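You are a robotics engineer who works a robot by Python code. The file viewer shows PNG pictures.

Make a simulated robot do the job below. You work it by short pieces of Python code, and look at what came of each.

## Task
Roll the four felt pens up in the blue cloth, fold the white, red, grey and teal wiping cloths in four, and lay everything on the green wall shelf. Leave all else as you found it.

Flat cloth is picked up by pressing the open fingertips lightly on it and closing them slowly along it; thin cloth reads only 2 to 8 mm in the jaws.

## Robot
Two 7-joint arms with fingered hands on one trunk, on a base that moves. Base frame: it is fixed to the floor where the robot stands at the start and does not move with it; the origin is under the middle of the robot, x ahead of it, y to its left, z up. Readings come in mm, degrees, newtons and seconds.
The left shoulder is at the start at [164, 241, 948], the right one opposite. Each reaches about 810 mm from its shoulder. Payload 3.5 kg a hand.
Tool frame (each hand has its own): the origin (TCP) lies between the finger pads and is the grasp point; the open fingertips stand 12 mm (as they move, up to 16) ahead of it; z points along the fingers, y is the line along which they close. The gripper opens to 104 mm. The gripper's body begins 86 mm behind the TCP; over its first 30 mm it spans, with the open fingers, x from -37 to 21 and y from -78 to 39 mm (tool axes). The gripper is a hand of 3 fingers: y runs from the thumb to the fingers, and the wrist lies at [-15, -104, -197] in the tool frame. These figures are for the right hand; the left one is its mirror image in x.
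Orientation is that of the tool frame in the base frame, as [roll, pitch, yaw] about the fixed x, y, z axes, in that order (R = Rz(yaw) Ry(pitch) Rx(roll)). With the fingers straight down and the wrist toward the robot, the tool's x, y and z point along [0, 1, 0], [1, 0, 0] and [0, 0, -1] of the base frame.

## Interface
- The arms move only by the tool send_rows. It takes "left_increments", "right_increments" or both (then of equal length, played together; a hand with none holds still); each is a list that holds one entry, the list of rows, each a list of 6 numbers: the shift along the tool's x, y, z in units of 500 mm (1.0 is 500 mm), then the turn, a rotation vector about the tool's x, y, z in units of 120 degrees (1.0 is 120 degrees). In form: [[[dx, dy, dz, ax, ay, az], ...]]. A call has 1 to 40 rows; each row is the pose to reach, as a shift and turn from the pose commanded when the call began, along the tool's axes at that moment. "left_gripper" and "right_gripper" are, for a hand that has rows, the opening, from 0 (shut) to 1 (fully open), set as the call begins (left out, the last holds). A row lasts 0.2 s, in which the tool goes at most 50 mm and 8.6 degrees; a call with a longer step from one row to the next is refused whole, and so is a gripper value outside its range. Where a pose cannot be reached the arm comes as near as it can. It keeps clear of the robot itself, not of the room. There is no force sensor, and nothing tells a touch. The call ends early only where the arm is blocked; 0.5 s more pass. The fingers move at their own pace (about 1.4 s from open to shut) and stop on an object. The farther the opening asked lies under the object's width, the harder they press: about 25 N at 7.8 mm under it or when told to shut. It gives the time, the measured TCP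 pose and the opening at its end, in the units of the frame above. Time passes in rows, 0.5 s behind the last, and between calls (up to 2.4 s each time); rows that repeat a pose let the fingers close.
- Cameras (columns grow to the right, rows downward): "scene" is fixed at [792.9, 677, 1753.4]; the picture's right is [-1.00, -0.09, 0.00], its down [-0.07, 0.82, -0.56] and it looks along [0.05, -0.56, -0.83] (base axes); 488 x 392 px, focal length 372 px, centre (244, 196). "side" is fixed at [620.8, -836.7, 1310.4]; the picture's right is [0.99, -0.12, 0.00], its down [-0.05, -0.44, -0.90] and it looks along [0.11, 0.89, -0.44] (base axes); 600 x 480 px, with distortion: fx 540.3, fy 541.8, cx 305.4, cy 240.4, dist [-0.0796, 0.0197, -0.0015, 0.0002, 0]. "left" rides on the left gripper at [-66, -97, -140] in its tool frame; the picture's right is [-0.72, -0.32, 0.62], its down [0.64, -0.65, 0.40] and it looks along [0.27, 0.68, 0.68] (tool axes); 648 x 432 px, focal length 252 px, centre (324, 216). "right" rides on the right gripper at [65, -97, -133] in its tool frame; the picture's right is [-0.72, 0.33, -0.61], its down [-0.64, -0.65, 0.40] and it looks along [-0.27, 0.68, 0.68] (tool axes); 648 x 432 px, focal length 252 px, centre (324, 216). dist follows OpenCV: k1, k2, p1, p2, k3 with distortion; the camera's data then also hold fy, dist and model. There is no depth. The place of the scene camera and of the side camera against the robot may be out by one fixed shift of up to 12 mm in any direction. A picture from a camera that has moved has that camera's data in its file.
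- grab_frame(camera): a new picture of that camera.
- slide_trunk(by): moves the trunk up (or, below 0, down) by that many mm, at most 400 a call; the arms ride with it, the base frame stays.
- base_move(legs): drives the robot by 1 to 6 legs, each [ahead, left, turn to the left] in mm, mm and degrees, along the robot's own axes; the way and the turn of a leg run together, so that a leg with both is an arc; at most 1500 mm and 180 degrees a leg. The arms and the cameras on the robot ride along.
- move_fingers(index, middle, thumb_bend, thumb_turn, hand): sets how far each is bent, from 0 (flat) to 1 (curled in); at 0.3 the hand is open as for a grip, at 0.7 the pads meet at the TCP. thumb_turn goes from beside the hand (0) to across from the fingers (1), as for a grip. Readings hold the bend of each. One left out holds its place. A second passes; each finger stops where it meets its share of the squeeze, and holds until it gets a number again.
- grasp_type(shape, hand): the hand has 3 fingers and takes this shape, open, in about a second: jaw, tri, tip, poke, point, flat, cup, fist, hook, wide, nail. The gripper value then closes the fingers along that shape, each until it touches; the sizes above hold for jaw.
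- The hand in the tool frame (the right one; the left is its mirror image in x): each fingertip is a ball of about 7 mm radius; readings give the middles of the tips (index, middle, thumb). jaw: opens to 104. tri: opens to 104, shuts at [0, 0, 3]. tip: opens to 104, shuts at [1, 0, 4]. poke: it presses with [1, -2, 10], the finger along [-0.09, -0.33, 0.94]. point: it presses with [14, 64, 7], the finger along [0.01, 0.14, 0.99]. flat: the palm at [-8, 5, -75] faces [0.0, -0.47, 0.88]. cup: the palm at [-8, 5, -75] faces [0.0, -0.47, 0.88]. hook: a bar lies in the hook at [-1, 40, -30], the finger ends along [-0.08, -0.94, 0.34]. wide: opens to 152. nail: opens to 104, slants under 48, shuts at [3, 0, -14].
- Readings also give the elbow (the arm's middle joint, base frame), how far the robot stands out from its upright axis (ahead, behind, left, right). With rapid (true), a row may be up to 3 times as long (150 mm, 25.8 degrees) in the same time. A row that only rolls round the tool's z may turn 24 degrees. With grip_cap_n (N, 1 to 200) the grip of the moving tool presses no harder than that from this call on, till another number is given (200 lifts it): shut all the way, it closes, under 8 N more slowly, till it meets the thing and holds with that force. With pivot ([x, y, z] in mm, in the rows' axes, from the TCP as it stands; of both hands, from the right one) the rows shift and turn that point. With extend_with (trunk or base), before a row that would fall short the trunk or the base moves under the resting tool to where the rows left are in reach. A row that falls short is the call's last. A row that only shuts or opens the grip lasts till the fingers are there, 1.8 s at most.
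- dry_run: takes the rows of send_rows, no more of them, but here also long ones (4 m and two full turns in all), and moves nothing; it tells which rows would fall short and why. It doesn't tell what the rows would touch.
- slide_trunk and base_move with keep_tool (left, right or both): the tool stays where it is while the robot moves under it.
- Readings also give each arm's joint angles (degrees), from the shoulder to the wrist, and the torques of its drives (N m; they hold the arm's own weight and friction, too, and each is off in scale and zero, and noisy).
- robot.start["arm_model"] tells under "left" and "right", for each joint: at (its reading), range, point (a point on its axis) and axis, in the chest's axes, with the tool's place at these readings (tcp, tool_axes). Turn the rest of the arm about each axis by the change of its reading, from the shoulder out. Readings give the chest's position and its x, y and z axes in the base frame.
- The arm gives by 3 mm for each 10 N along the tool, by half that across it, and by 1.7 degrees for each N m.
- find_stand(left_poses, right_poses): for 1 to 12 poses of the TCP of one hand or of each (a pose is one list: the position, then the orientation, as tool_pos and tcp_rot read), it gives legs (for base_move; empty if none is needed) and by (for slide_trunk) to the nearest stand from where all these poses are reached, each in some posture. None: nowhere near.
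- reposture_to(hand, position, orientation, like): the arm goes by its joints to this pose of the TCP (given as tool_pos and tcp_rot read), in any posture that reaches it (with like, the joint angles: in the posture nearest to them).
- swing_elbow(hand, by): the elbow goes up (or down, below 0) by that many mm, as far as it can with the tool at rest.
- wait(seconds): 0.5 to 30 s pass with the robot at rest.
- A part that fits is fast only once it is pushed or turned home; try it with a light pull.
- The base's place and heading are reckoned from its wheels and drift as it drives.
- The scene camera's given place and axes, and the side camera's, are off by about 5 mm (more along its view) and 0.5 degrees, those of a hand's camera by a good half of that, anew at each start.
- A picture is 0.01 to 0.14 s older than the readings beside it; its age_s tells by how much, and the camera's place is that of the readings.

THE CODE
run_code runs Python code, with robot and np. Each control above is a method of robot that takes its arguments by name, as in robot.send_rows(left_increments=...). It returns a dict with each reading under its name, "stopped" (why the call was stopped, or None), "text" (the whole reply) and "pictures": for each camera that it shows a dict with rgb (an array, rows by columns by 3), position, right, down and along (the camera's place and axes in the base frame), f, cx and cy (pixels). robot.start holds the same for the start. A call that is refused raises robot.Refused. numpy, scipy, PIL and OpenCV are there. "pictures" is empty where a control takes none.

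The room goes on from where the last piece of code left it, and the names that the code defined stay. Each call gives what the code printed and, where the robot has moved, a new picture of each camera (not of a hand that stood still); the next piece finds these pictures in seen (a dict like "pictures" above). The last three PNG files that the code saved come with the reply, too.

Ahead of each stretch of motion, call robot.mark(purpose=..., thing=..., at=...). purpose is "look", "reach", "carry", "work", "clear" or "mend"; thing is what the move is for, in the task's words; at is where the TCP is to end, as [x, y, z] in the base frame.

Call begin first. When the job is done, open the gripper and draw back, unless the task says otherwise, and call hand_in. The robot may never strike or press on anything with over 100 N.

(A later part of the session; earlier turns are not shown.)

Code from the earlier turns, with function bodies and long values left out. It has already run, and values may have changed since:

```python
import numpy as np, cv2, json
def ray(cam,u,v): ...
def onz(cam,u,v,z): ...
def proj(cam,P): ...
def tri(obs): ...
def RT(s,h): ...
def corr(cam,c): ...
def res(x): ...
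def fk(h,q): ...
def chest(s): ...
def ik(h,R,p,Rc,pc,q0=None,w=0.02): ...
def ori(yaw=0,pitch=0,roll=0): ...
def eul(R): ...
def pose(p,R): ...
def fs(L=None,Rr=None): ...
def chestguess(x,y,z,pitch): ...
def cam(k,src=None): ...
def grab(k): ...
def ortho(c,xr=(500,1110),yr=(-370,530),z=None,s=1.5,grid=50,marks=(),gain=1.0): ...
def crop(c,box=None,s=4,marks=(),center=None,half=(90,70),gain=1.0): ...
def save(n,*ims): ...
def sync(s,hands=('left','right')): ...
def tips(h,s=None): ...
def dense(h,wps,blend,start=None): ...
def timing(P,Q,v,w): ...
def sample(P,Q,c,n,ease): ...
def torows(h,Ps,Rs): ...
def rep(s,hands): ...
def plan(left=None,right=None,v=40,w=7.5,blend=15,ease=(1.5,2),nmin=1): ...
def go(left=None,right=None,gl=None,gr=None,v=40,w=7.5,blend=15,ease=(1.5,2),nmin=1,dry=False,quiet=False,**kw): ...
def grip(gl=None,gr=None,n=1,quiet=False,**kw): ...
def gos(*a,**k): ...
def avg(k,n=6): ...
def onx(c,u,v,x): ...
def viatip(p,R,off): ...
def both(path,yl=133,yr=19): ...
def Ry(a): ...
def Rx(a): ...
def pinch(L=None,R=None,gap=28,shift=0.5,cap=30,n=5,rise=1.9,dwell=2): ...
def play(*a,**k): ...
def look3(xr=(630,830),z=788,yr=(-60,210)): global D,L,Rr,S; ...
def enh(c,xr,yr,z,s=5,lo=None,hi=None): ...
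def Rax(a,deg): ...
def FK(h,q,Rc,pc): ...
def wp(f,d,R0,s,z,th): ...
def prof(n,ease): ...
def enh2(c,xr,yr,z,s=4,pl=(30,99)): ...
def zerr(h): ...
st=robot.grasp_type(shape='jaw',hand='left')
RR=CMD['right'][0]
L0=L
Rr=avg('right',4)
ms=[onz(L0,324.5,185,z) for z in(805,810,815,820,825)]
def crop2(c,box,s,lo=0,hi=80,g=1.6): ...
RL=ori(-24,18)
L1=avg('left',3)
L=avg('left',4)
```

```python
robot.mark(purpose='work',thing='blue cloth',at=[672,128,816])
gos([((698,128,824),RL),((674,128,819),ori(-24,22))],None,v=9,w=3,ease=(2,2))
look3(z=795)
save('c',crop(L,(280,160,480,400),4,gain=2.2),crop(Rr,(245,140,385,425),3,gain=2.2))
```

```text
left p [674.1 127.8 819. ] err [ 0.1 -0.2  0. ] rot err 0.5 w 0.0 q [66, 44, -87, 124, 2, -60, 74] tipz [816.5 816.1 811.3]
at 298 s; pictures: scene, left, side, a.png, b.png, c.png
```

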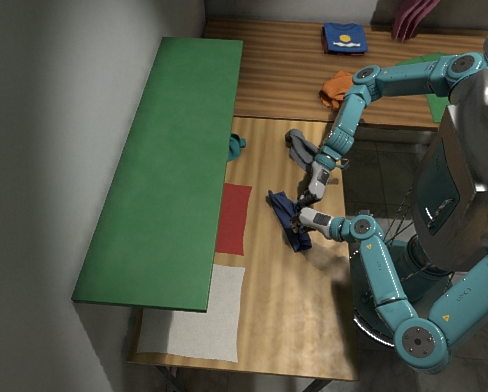

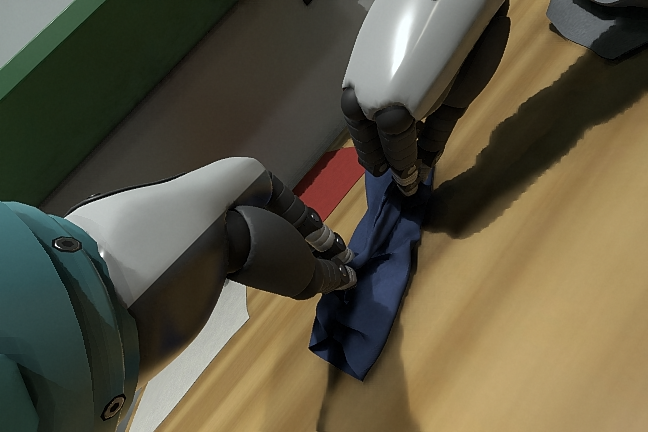

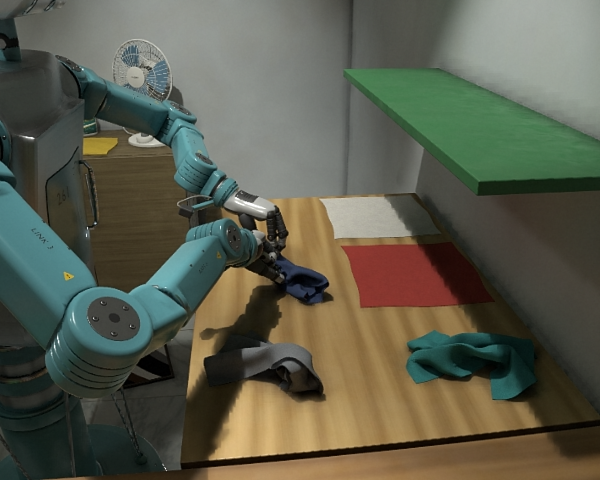

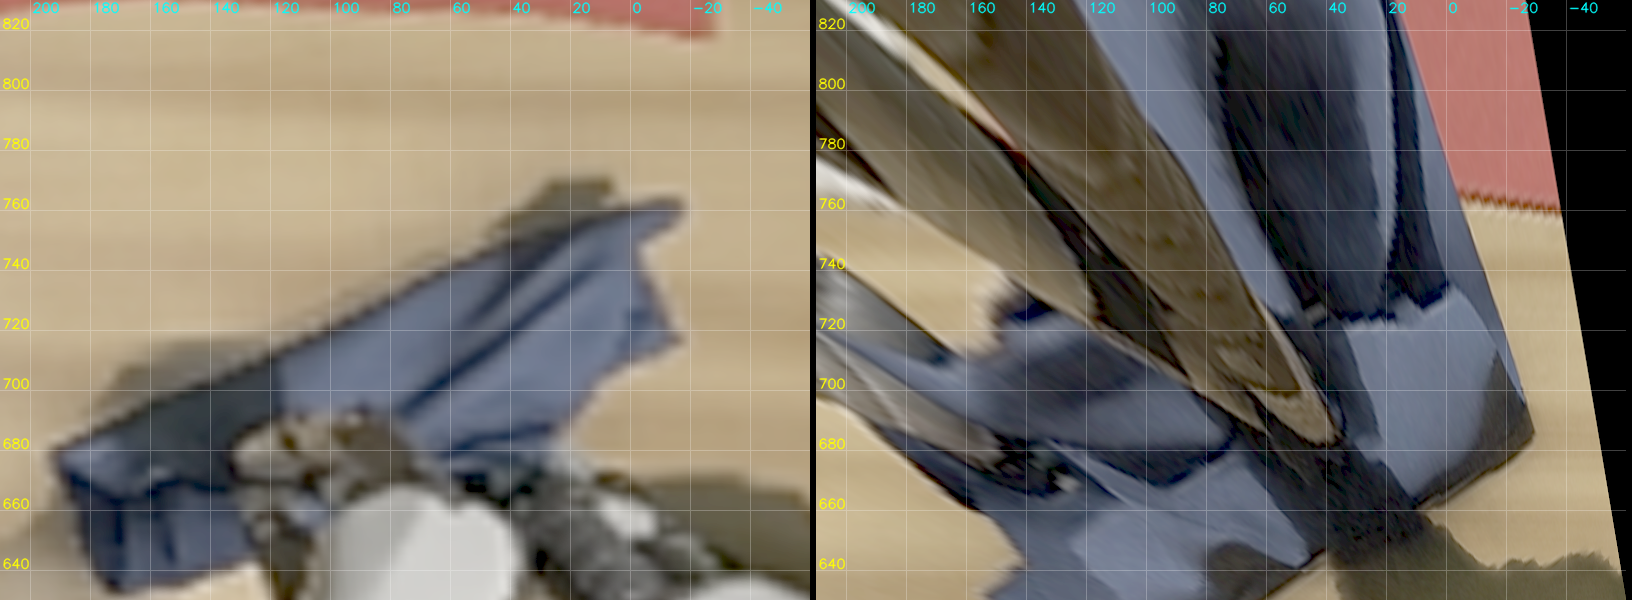

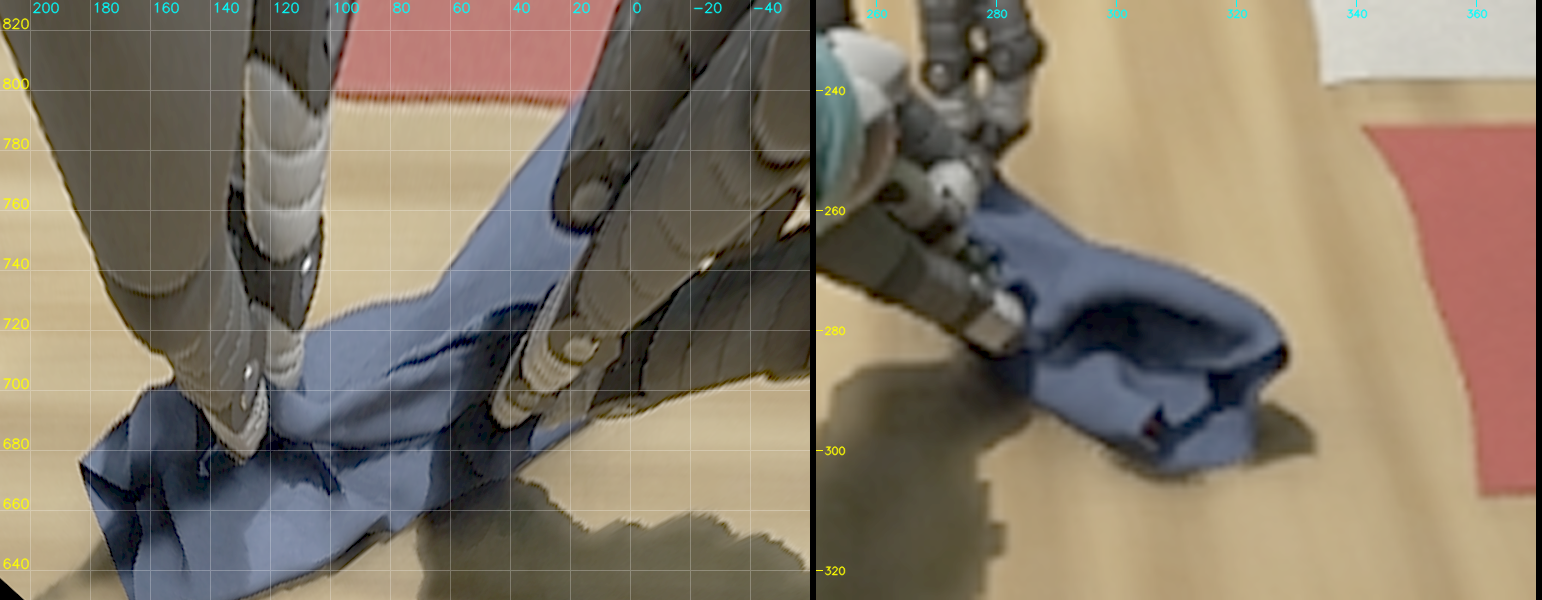

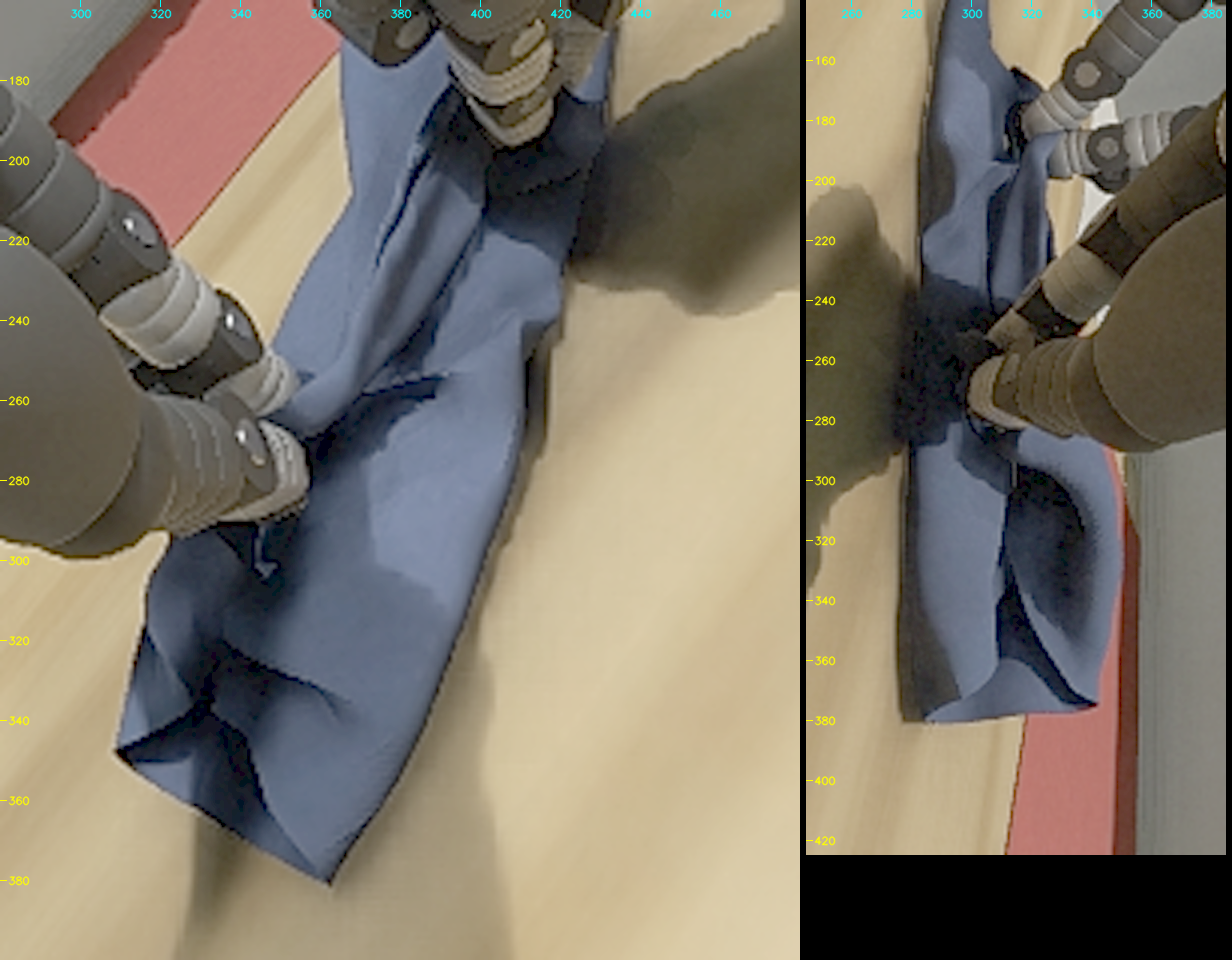

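```python
robot.mark(purpose='mend',thing='blue cloth',at=[727,84,866])
grip(gl=26)
ax=np.array([-0.371,0.928,0]);nn=np.array([0.928,0.371,0])
def SP(s,t,z): return nn*s+ax*t+np.array([0,0,z])
gos([((668,140,835),ori(-32,20)),((655,185,858),ori(-50,15))],None,v=20,w=6)
gos(None,[(SP(660,-202,840),Rax(ax,-30)@RR),(SP(688,-192,862),Rax(ax,-20)@RR),(SP(708,-188,866),Rax(ax,-12)@RR)],v=14,w=4,blend=20,ease=(2,2))
look3(z=795)
save('c',crop(L,center=SP(690,-170,810),half=(110,110),s=4,gain=2.2),crop(Rr,center=SP(690,-190,810),half=(120,140),s=3,gain=2.2))
```

```text
left p [674.2 128.1 818.9] err [ 0.2  0.1 -0.1] rot err 0.6 w 28.0 q [66, 44, -87, 124, 2, -60, 74] tipz [822.5 823.  807.9]
left p [655.1 185.3 858.5] err [0.1 0.3 0.5] rot err 0.5 w 28.0 q [93, 61, -104, 123, 48, -26, 34] tipz [860.3 860.2 850.2]
right p [726.4  88.5 865.6] err [-0.4  0.3 -0.4] rot err 0.3 w 0.0 q [83, 19, -79, 83, 83, -50, -30] tipz [861.3 923.4 861.2]
at 303 s; pictures: scene, right, left, side, a.png, b.png, c.png
```

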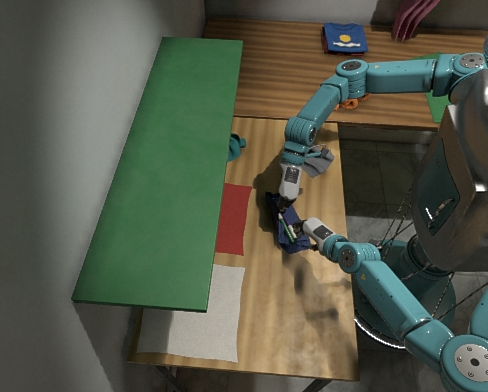

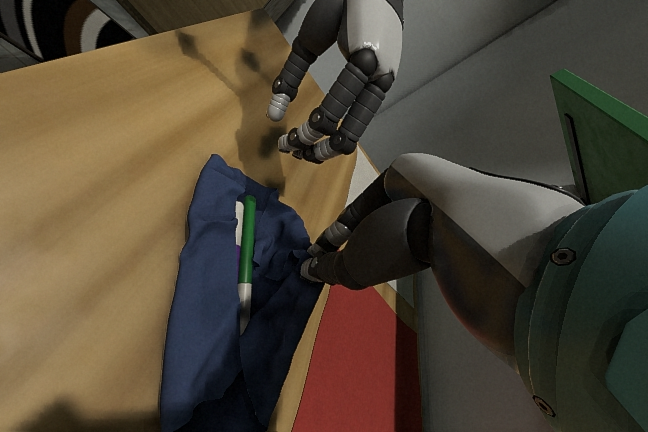

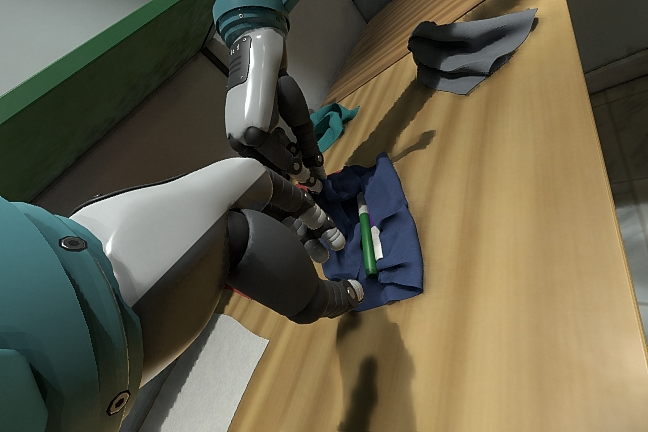

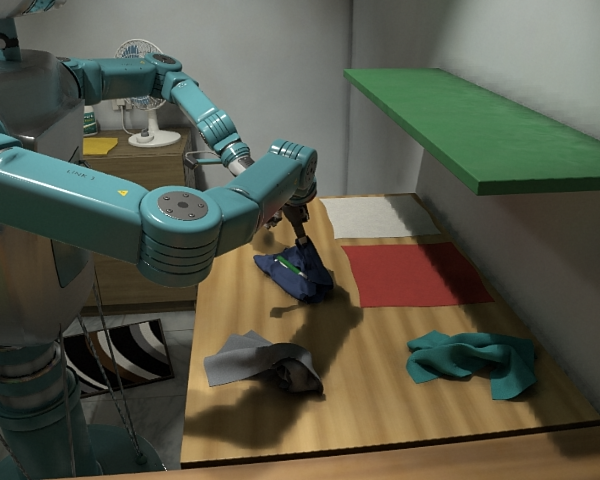

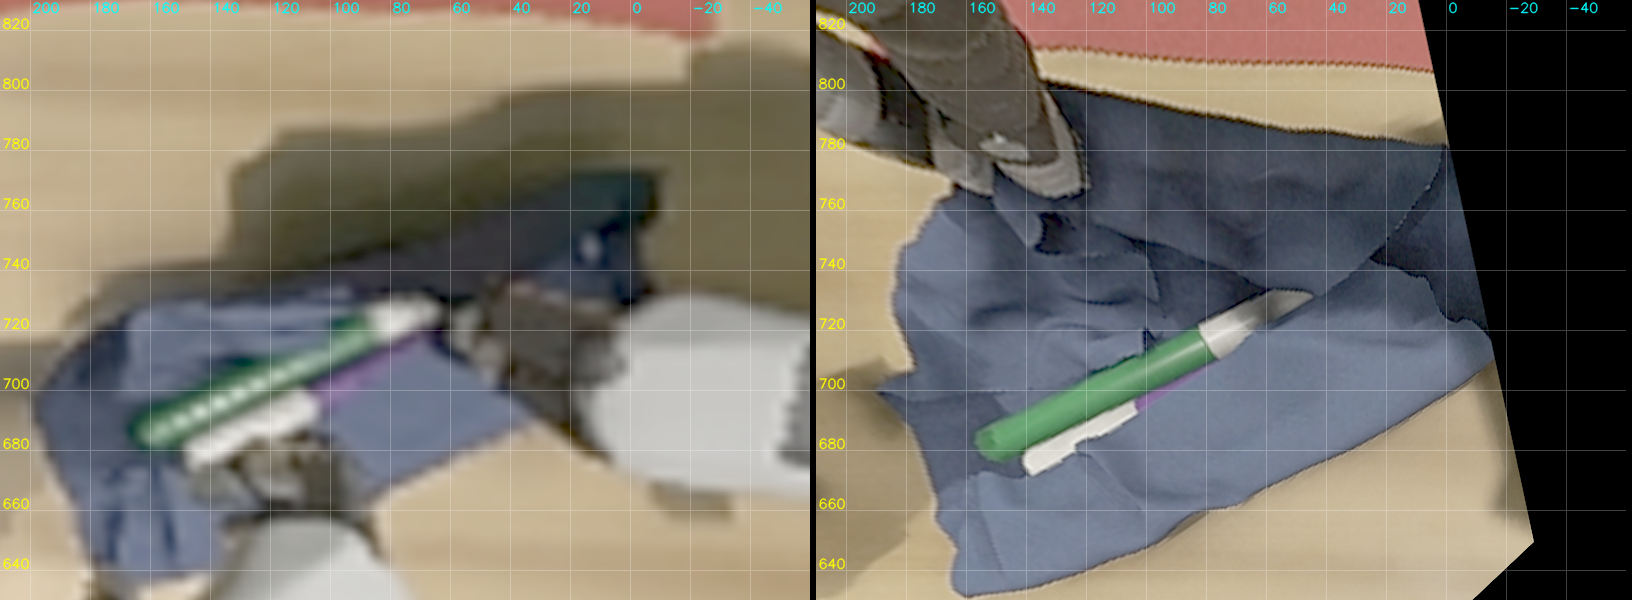

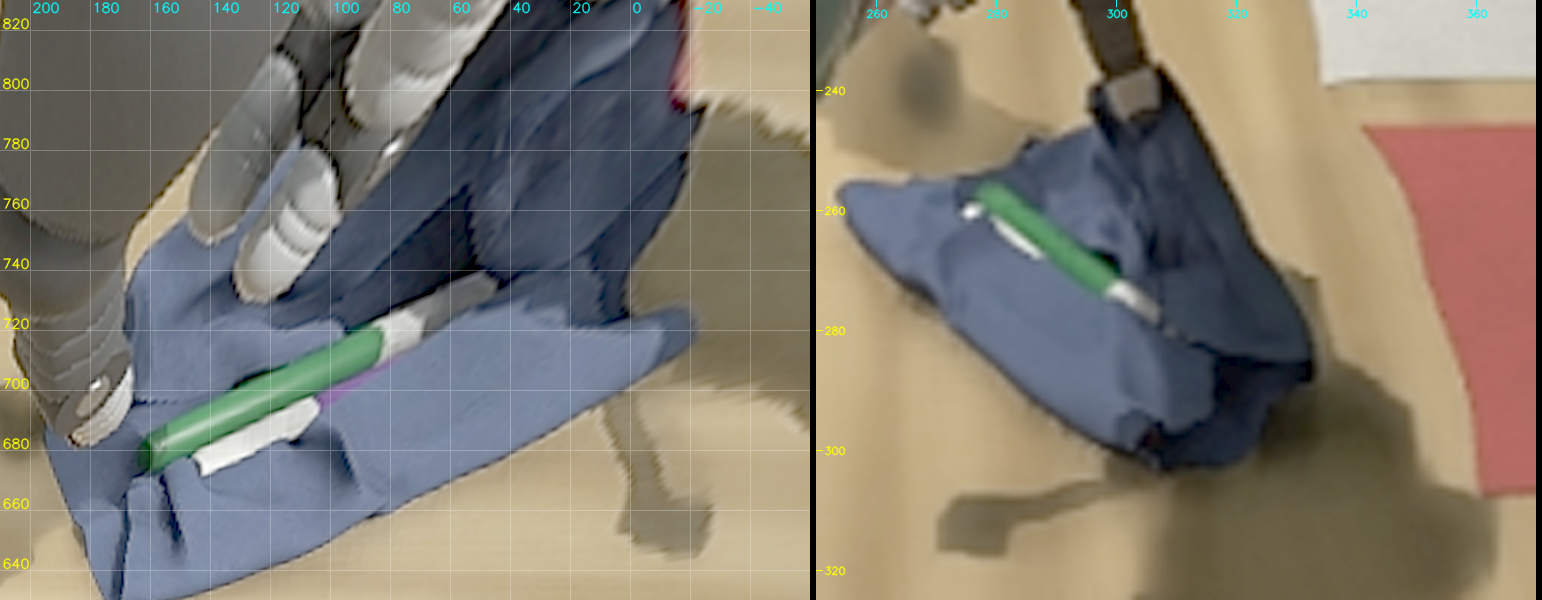

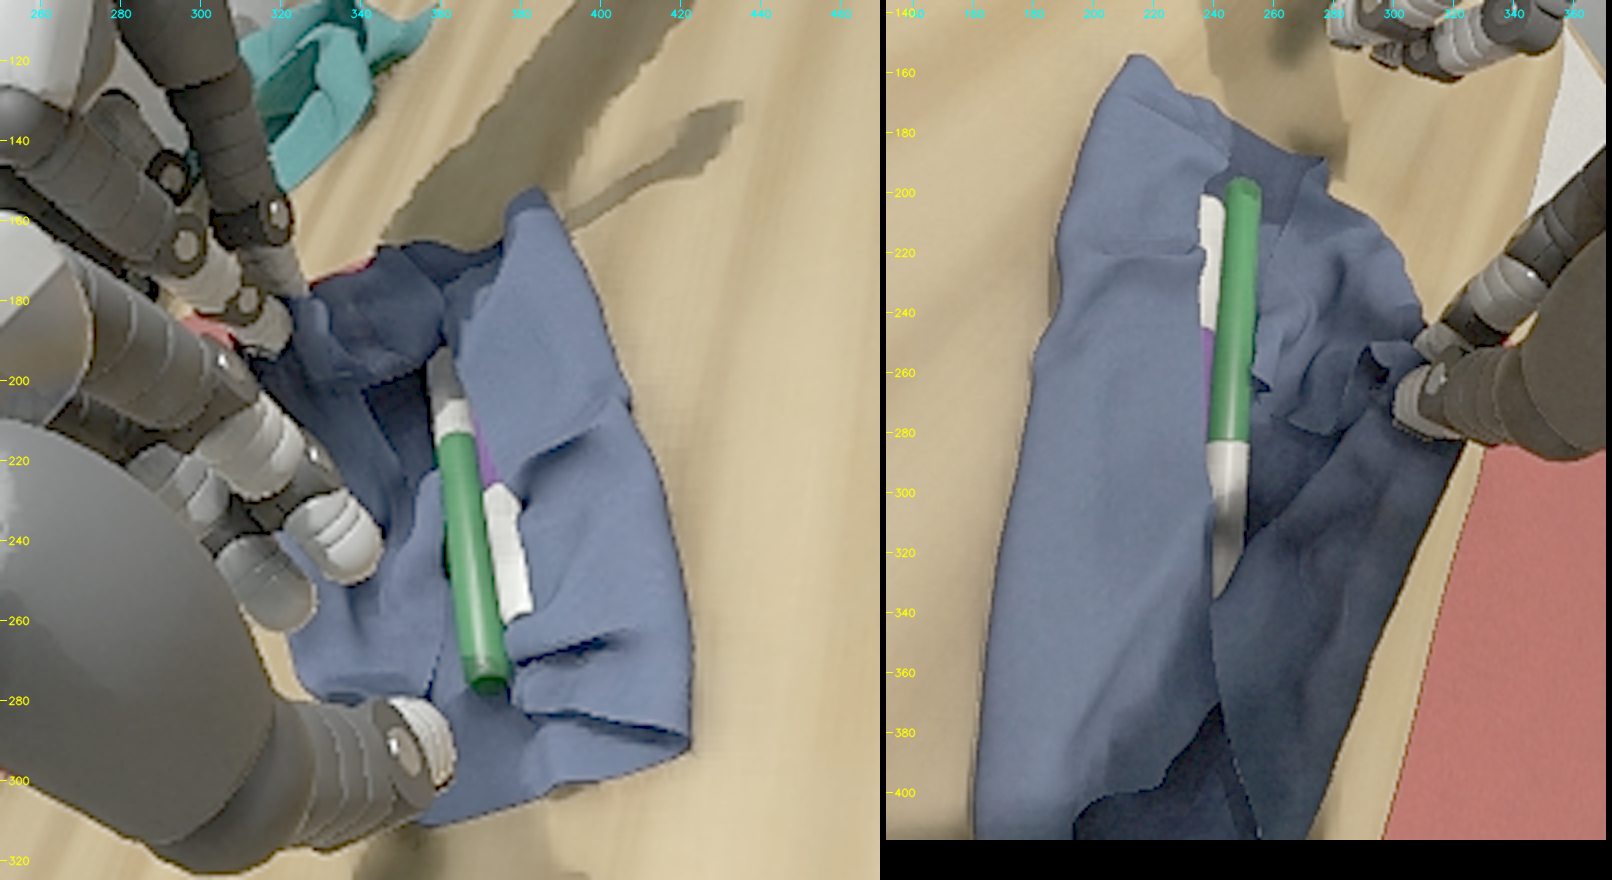

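```python
L=avg('left',10);Rr=avg('right',10)
save('a',crop2(Rr,(225,180,335,345),6,0,70,1.5),crop2(L,(305,160,405,325),6,0,90,1.6))
```

```text
at 306 s; pictures: a.png
```

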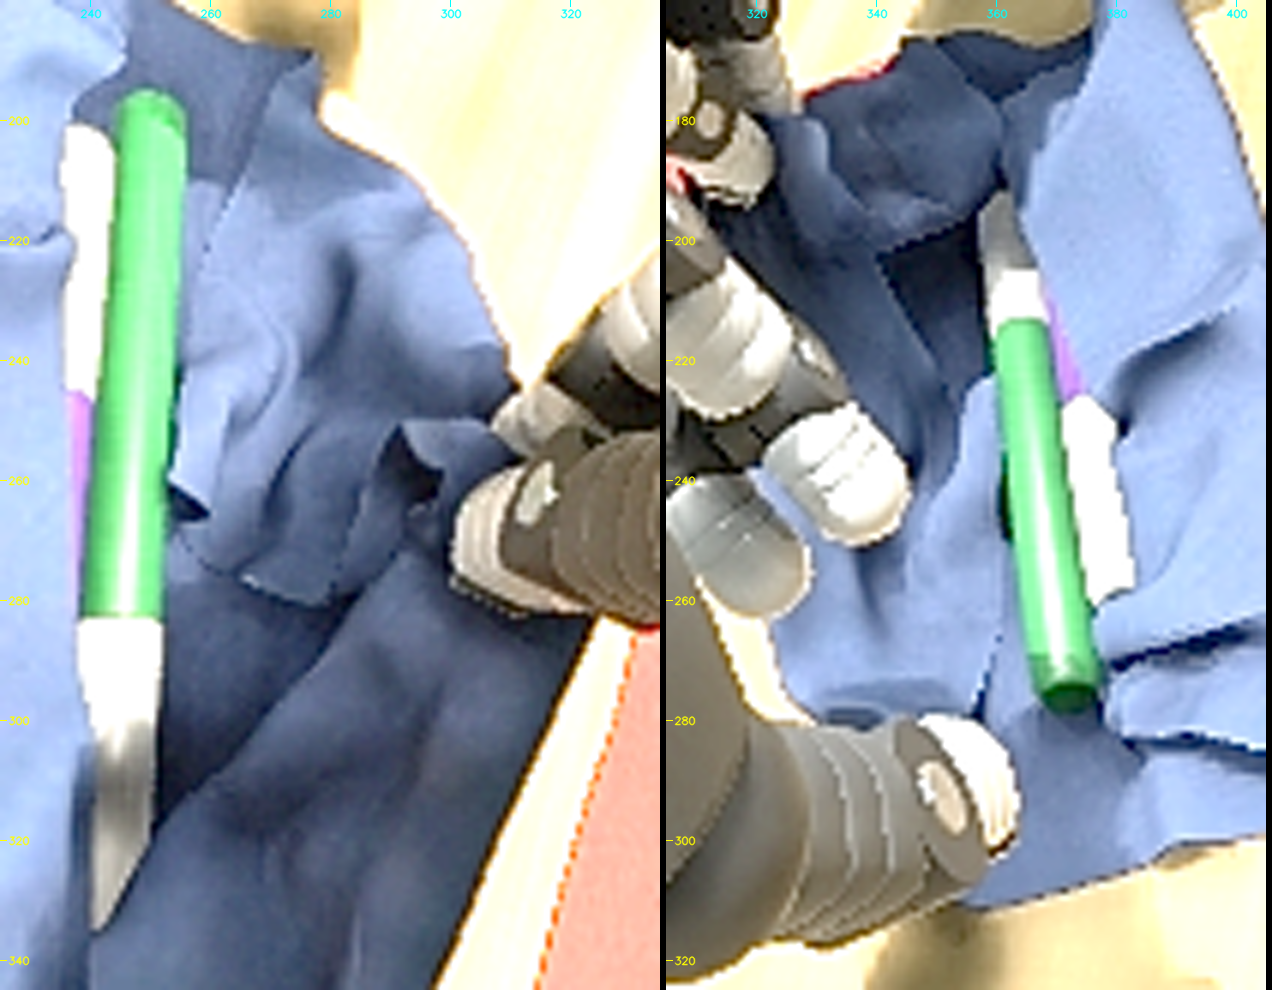

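```python
def st_(P): P=np.array(P);return np.round([P@nn,P@ax,P[2]],1)
def T(*o):
    P,e=tri(list(o));print(P,'s,t,z',st_(P),e);return P
print('green end');T((L,371.5,275),(Rr,250,197.5))
print('green/white');T((L,364,213),(Rr,245,283))
print('corner');T((L,359.5,223),(Rr,259,266))
print('ridge');T((L,345,252),(Rr,274,240))
print('left end');
for z in(782,790,800):print(st_(onz(Rr,277,189,z)))
print('far edge loop');T((L,340,203),(Rr,279,281));T((L,343,236),(Rr,279,281));
print('right wing tip');T((L,361,191),(Rr,240,335))
def epi(c1,u,v,c2,zs=(785,795,805,815,825,835,845)): return [onz(c1,u,v,z) for z in zs]
m=epi(Rr,279,281,L)+epi(Rr,292,251,L)+epi(Rr,259,266,L)
save('a',crop(L,(305,160,405,325),6,marks=m,gain=2.6),crop(avg('side',8),(270,230,340,300),12,marks=m,gain=2.6))
```

```text
green end
[682.5 157.9 789.9] s,t,z [ 691.9 -106.7  789.9] [1.0, 1.0]
green/white
[716.9  80.9 793.3] s,t,z [ 695.3 -190.9  793.3] [0.6, 0.6]
corner
[717.6  97.6 797. ] s,t,z [ 702.1 -175.7  797. ] [1.5, 1.5]
ridge
[723.9 133.9 794.7] s,t,z [ 721.5 -144.3  794.7] [1.1, 1.1]
left end
[729.3 -72.8 782. ]
[723. -80. 790.]
[715.2 -89.  800. ]
far edge loop
[729.2  84.  821.9] s,t,z [ 707.9 -192.6  821.9] [1.1, 1.1]
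[750.  105.2 786.4] s,t,z [ 735.  -180.6  786.4] [0.9, 0.9]
right wing tip
[731.6  44.7 796. ] s,t,z [ 695.5 -229.9  796. ] [1.4, 1.4]
at 308 s; pictures: a.png
```

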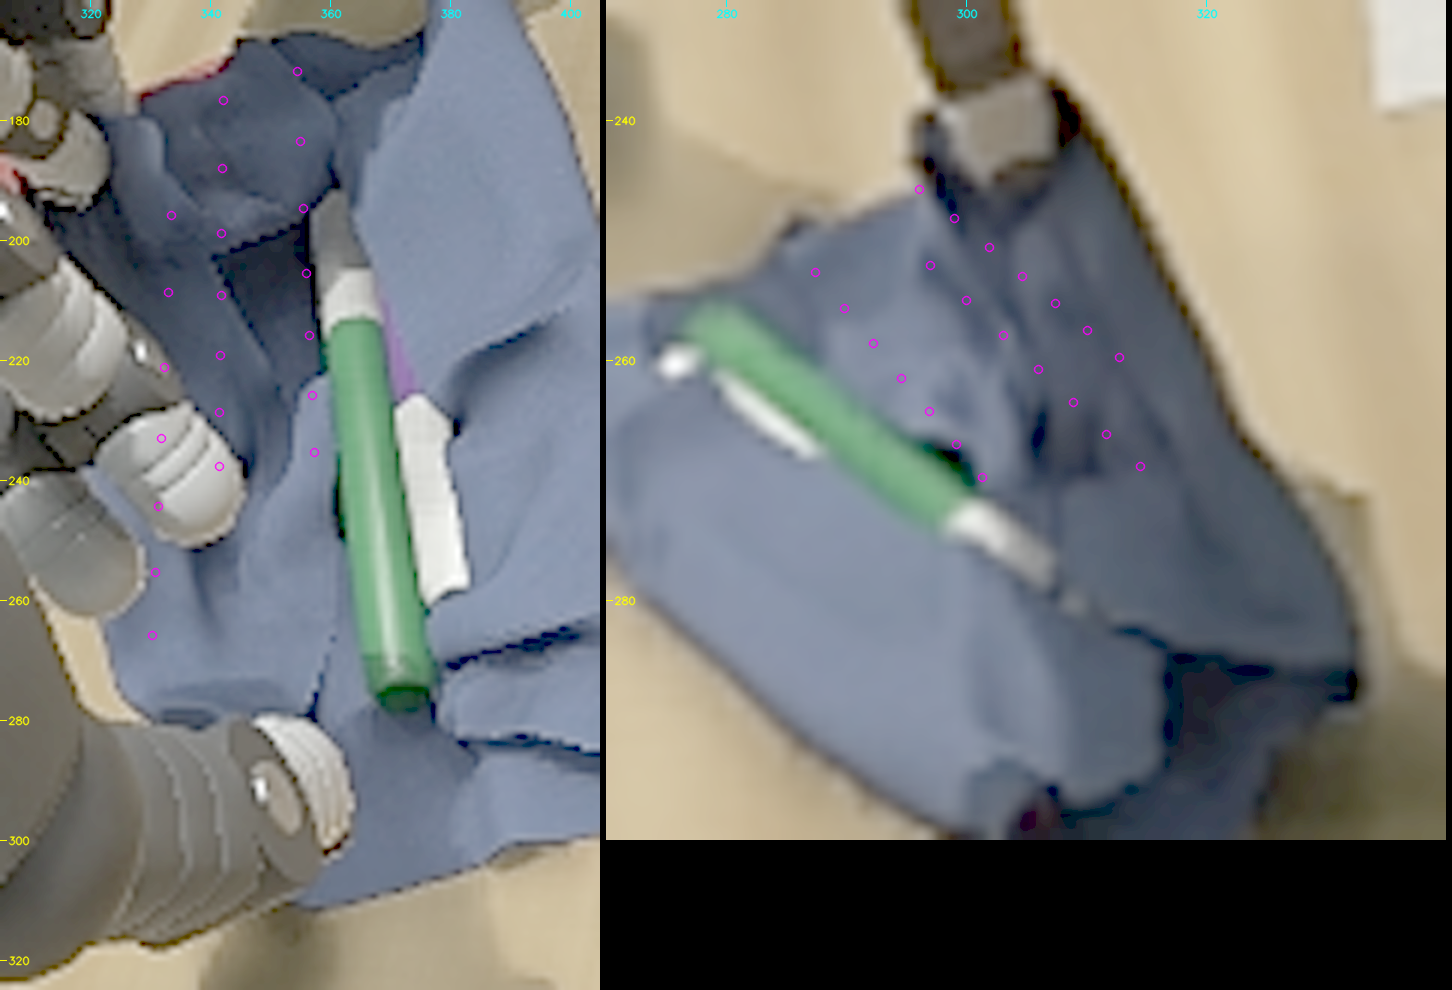

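```python
RR2=ori(80,8)
gos(None,[(SP(745,-188,856),Rax(ax,-4)@RR2),(SP(779,-188,826),Rax(ax,4)@RR2)],v=14,w=4,blend=20,ease=(2,2))
L=avg('left',6);Rr=avg('right',6);S=avg('scene',6);D=avg('side',6)
save('a',crop(L,center=SP(715,-180,795),half=(75,90),s=5,gain=2.6),crop(Rr,center=SP(715,-180,795),half=(75,90),s=5,gain=2.6))
save('b',ortho(S,(630,830),(-40,220),z=790,s=3,grid=20,gain=2.2),crop(D,(250,225,370,325),6,gain=2.2))
```

```text
right p [791.7 115.1 825.6] err [-1.   0.6 -0.4] rot err 0.3 w 0.0 q [84, -7, -68, 24, 101, -61, -61] tipz [821.9 882.  820.9]
at 313 s; pictures: scene, right, side, a.png, b.png
```

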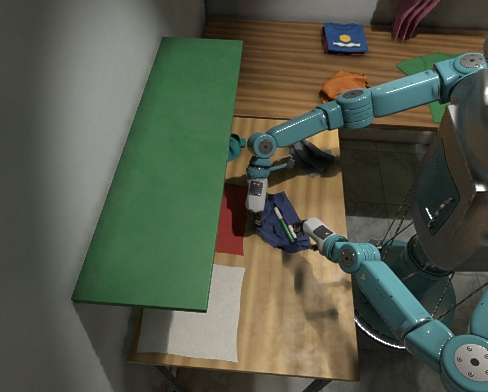

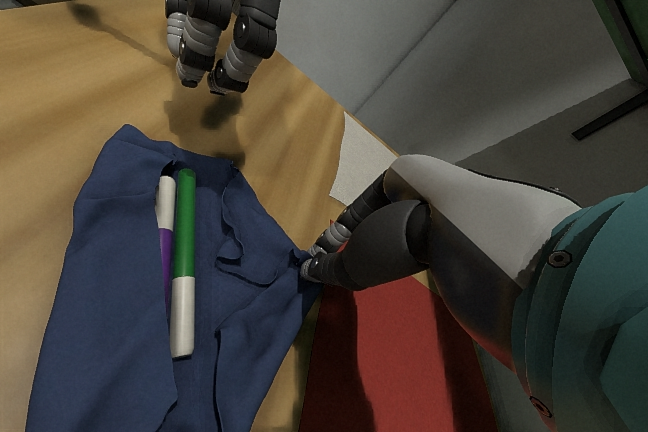

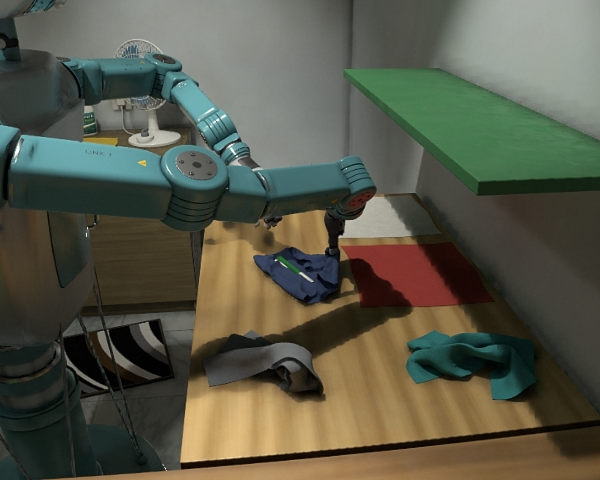

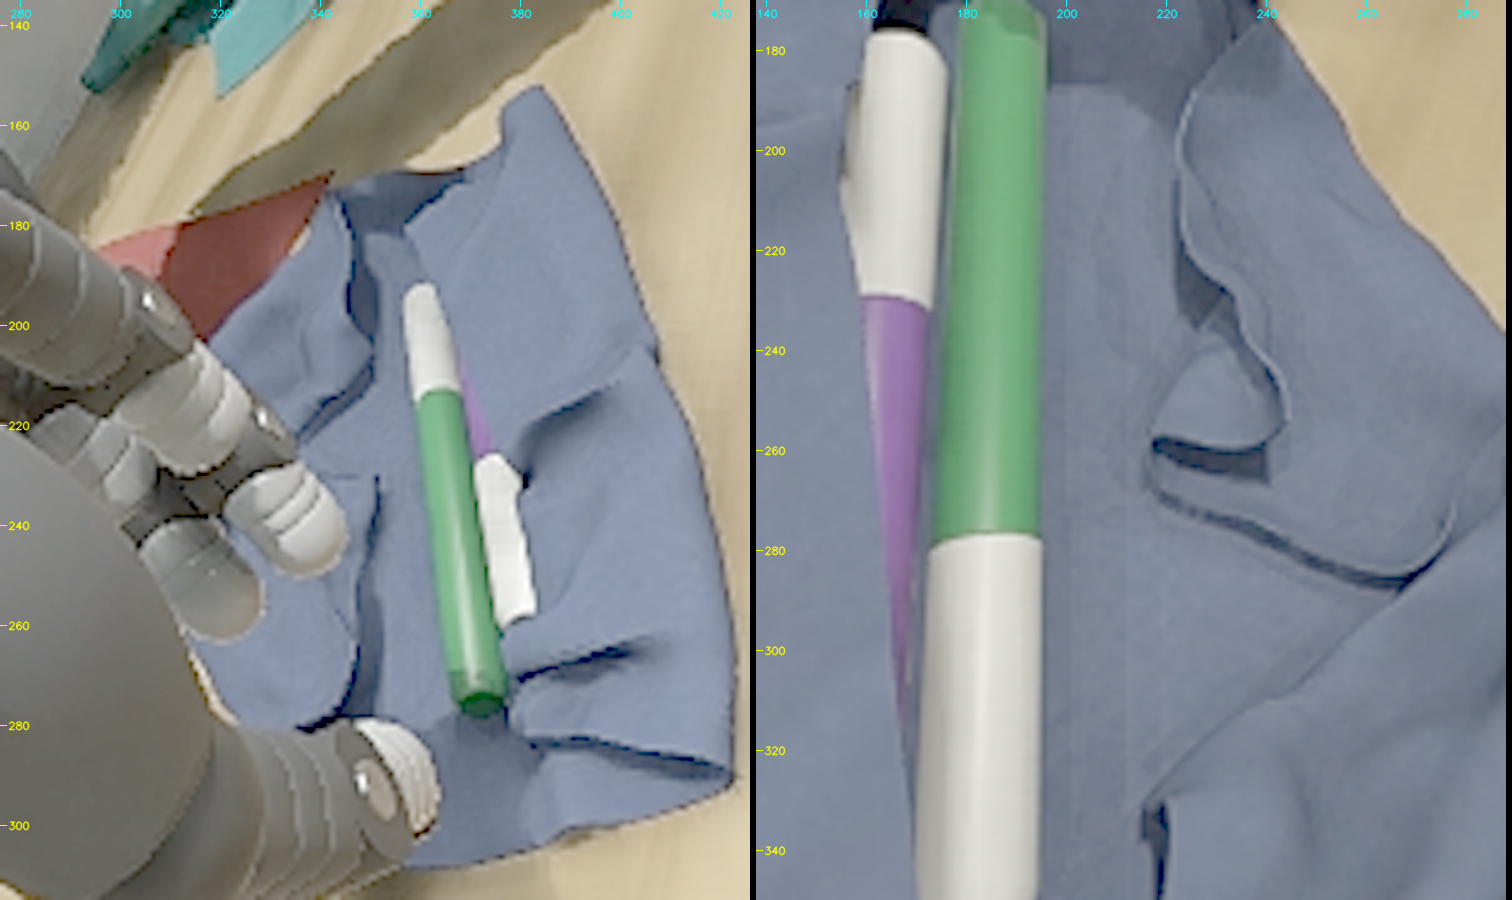

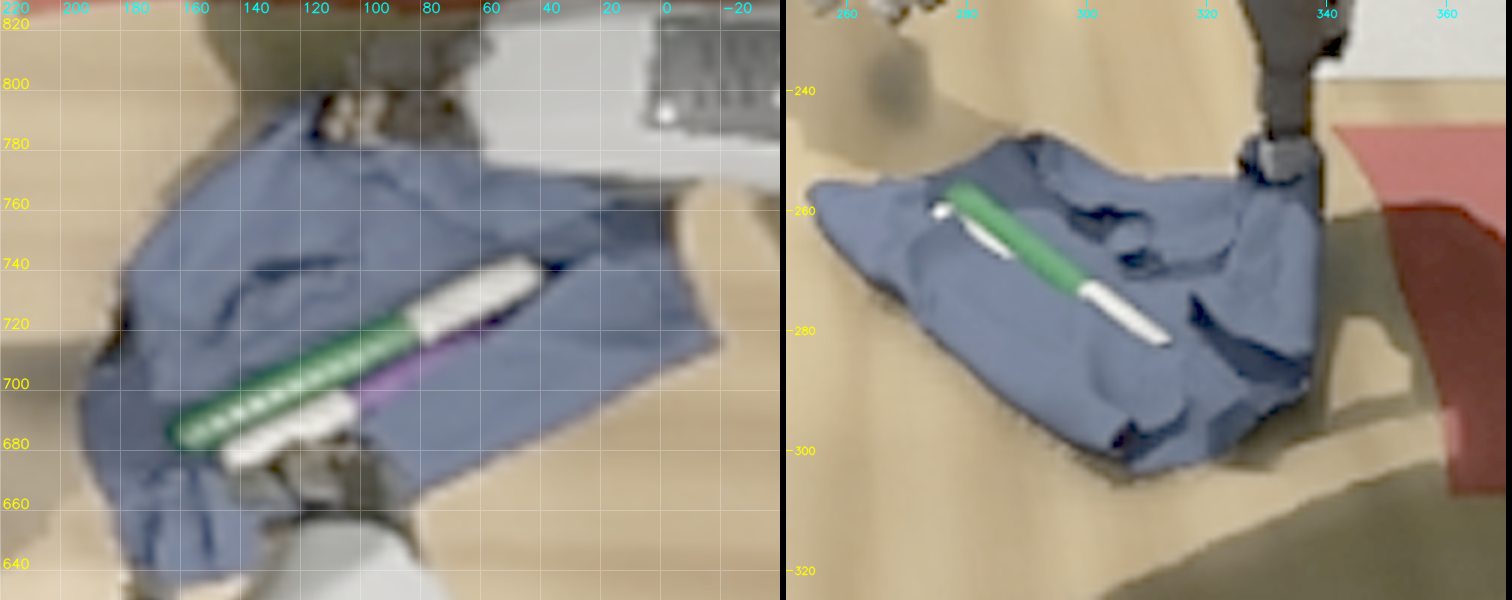

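```python
print('left corner');T((L,351.5,230),(Rr,217,259))
print('side edge');T((L,347,264),(Rr,222.5,200))
print('right corner');T((L,348,211),(Rr,217,331))
print('green ends');T((L,371.5,275),(Rr,187,173));
for z in (785,790,795,800): print(z,st_(onz(Rr,243,252,z)),st_(onz(Rr,230,258,z)),st_(onz(Rr,265,284,z)),st_(onz(Rr,277,275,z)))
m=[onz(Rr,243,252,z) for z in (785,790,795,800,805)]+[onz(Rr,270,284,z) for z in (785,790,795,800,805)]
save('a',crop2(L,(305,185,375,295),9,0,90,1.6),crop(L,(305,185,375,295),9,marks=m,gain=2.6))
save('b',crop(D,(280,240,345,295),14,marks=m,gain=2.6),crop(Rr,(195,160,325,432),3,gain=2.6))
```

```text
left corner
[731.8 102.  791.2] s,t,z [ 717.  -176.8  791.2] [0.4, 0.4]
side edge
[716.1 148.  793.7] s,t,z [ 719.4 -128.3  793.7] [0.8, 0.8]
right corner
[753.8  64.3 786.3] s,t,z [ 723.4 -220.   786.3] [2.6, 2.6]
green ends
[684.2 157.7 789.1] s,t,z [ 693.4 -107.5  789.1] [0.3, 0.3]
785 [ 738. -166.  785.] [ 728.3 -172.   785. ] [ 754.7 -190.1  785. ] [ 765.4 -182.4  785. ]
790 [ 735.9 -168.6  790. ] [ 726.5 -174.4  790. ] [ 752.1 -192.   790. ] [ 762.5 -184.5  790. ]
795 [ 733.9 -171.2  795. ] [ 724.7 -176.8  795. ] [ 749.5 -193.8  795. ] [ 759.6 -186.6  795. ]
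800 [ 731.8 -173.7  800. ] [ 722.9 -179.2  800. ] [ 746.9 -195.7  800. ] [ 756.7 -188.7  800. ]
at 313 s; pictures: a.png, b.png
```

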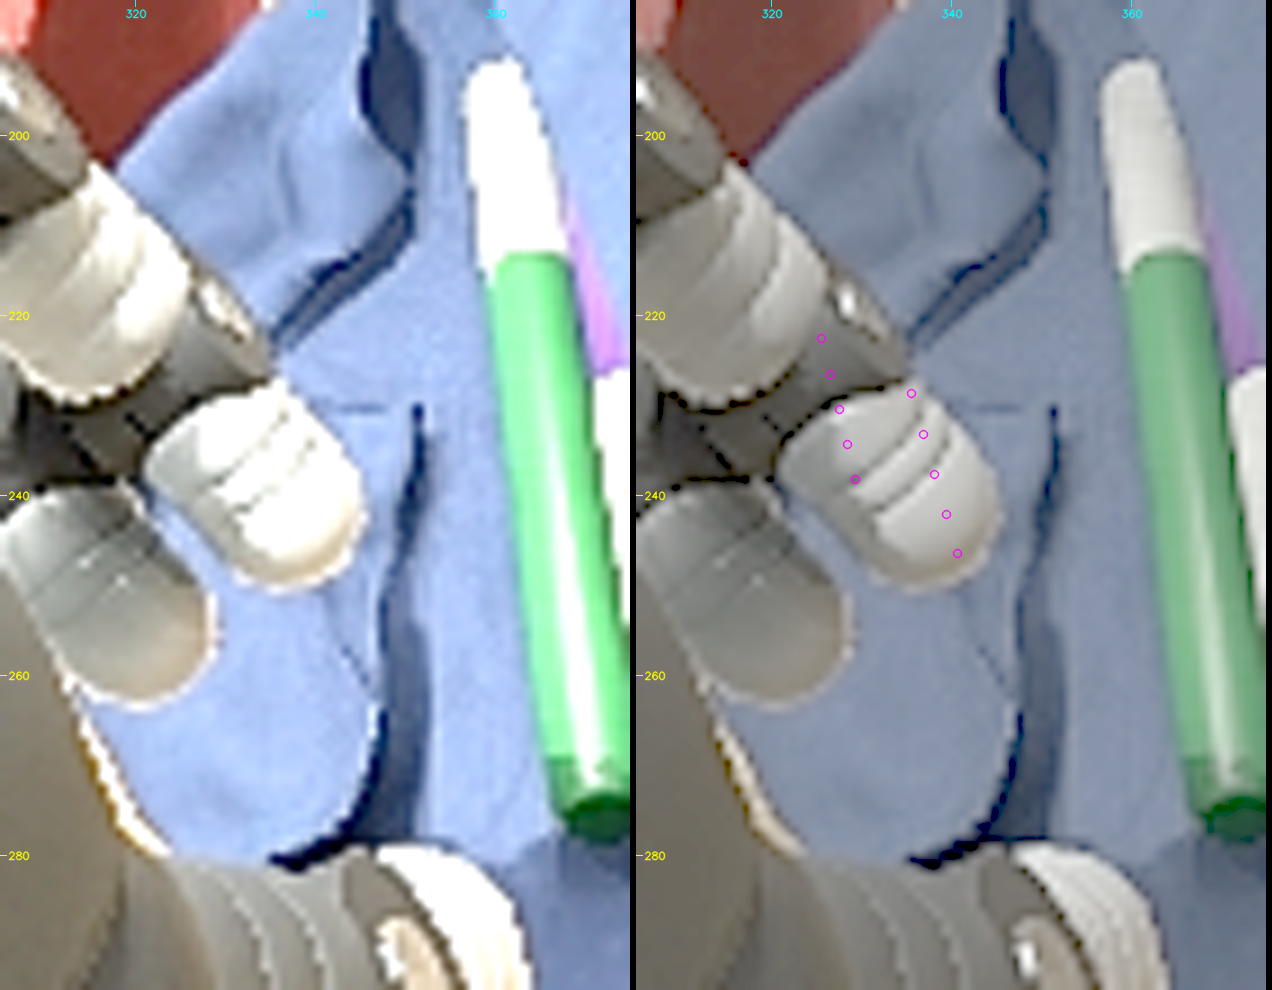

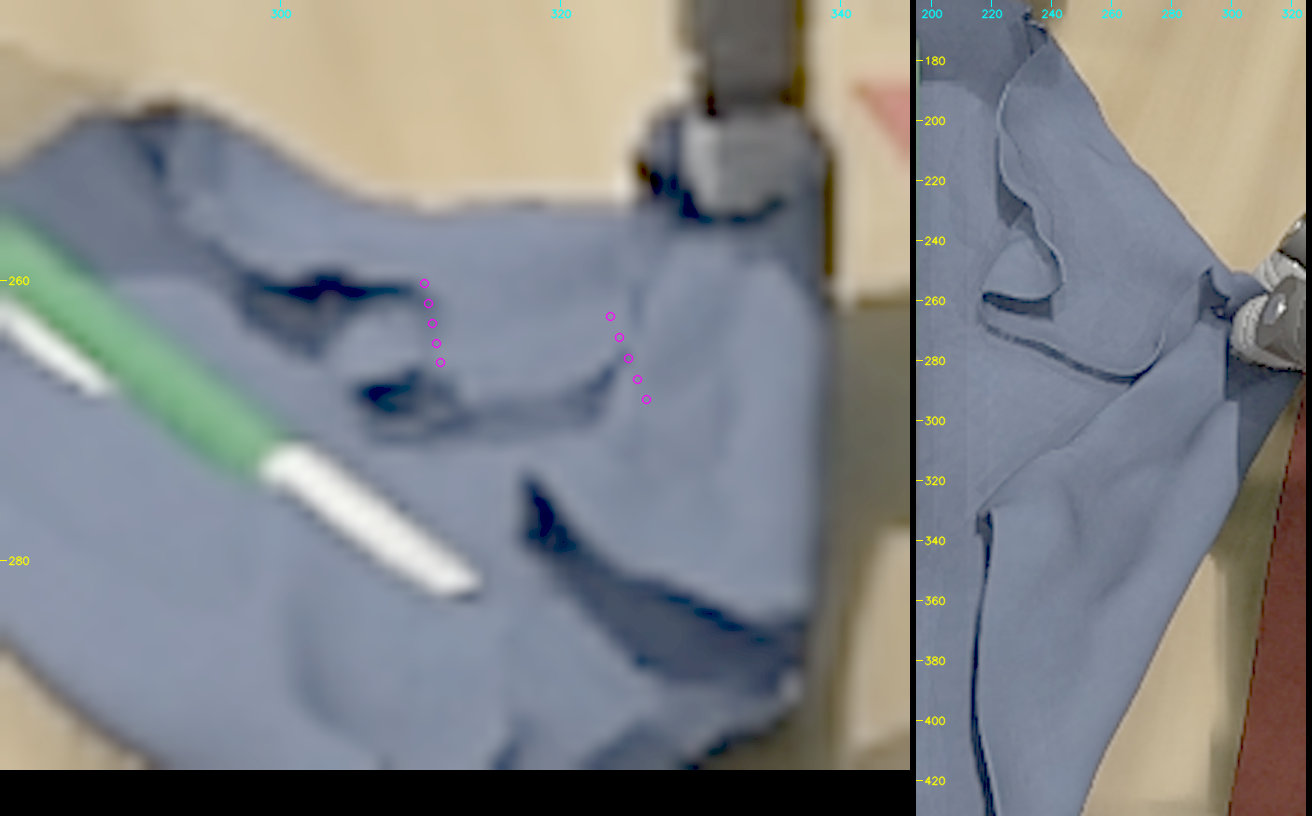

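```python
robot.mark(purpose='reach',thing='blue cloth',at=SP(723,-170,796).round().tolist())
RL=Rax(ax,-6)@ori(-68,1)
gos([(SP(712,-158,835),RL),(SP(723,-171,808),RL),(SP(723,-171,796),RL)],None,gl=28,v=20,w=6,blend=10,ease=(1.5,3))
print([st_(p) for p in tips('left')])
R1=avg('right',3)
grip(gl=0,grip_cap_n=30)
R2=avg('right',3)
go([(SP(727,-167,812),)],None,v=6,ease=(3,2))
L=avg('left',4);Rr=avg('right',4)
b=(150,140,330,360)
save('a',crop(R1,b,3,gain=2.6),crop(R2,b,3,gain=2.6),crop(Rr,b,3,gain=2.6))
save('b',crop(L,(280,180,440,340),5,gain=2.6),crop(avg('side',4),(270,225,350,305),10,gain=2.4))
```

```text
left p [734.5 109.7 795.7] err [ 0.1  0.2 -0.3] rot err 0.3 w 28.8 q [100, 28, -115, 87, 91, -26, -11] tipz [791.8 793.3 792.8]
[array([ 717.6, -191.2,  791.8]), array([ 734.1, -191.7,  793.3]), array([ 722.2, -148.5,  792.8])]
left p [734.3 110.  795.8] err [-0.1  0.5 -0.2] rot err 0.3 w 16.5 q [100, 28, -115, 87, 91, -26, -11] tipz [791.  792.9 793.5]
left p [736.9 115.4 812. ] err [0.3 0.7 0. ] rot err 0.2 w 0.0 q [101, 30, -114, 88, 93, -28, -13] tipz [807.2 809.5 809.6]
at 318 s; pictures: scene, left, side, a.png, b.png
```

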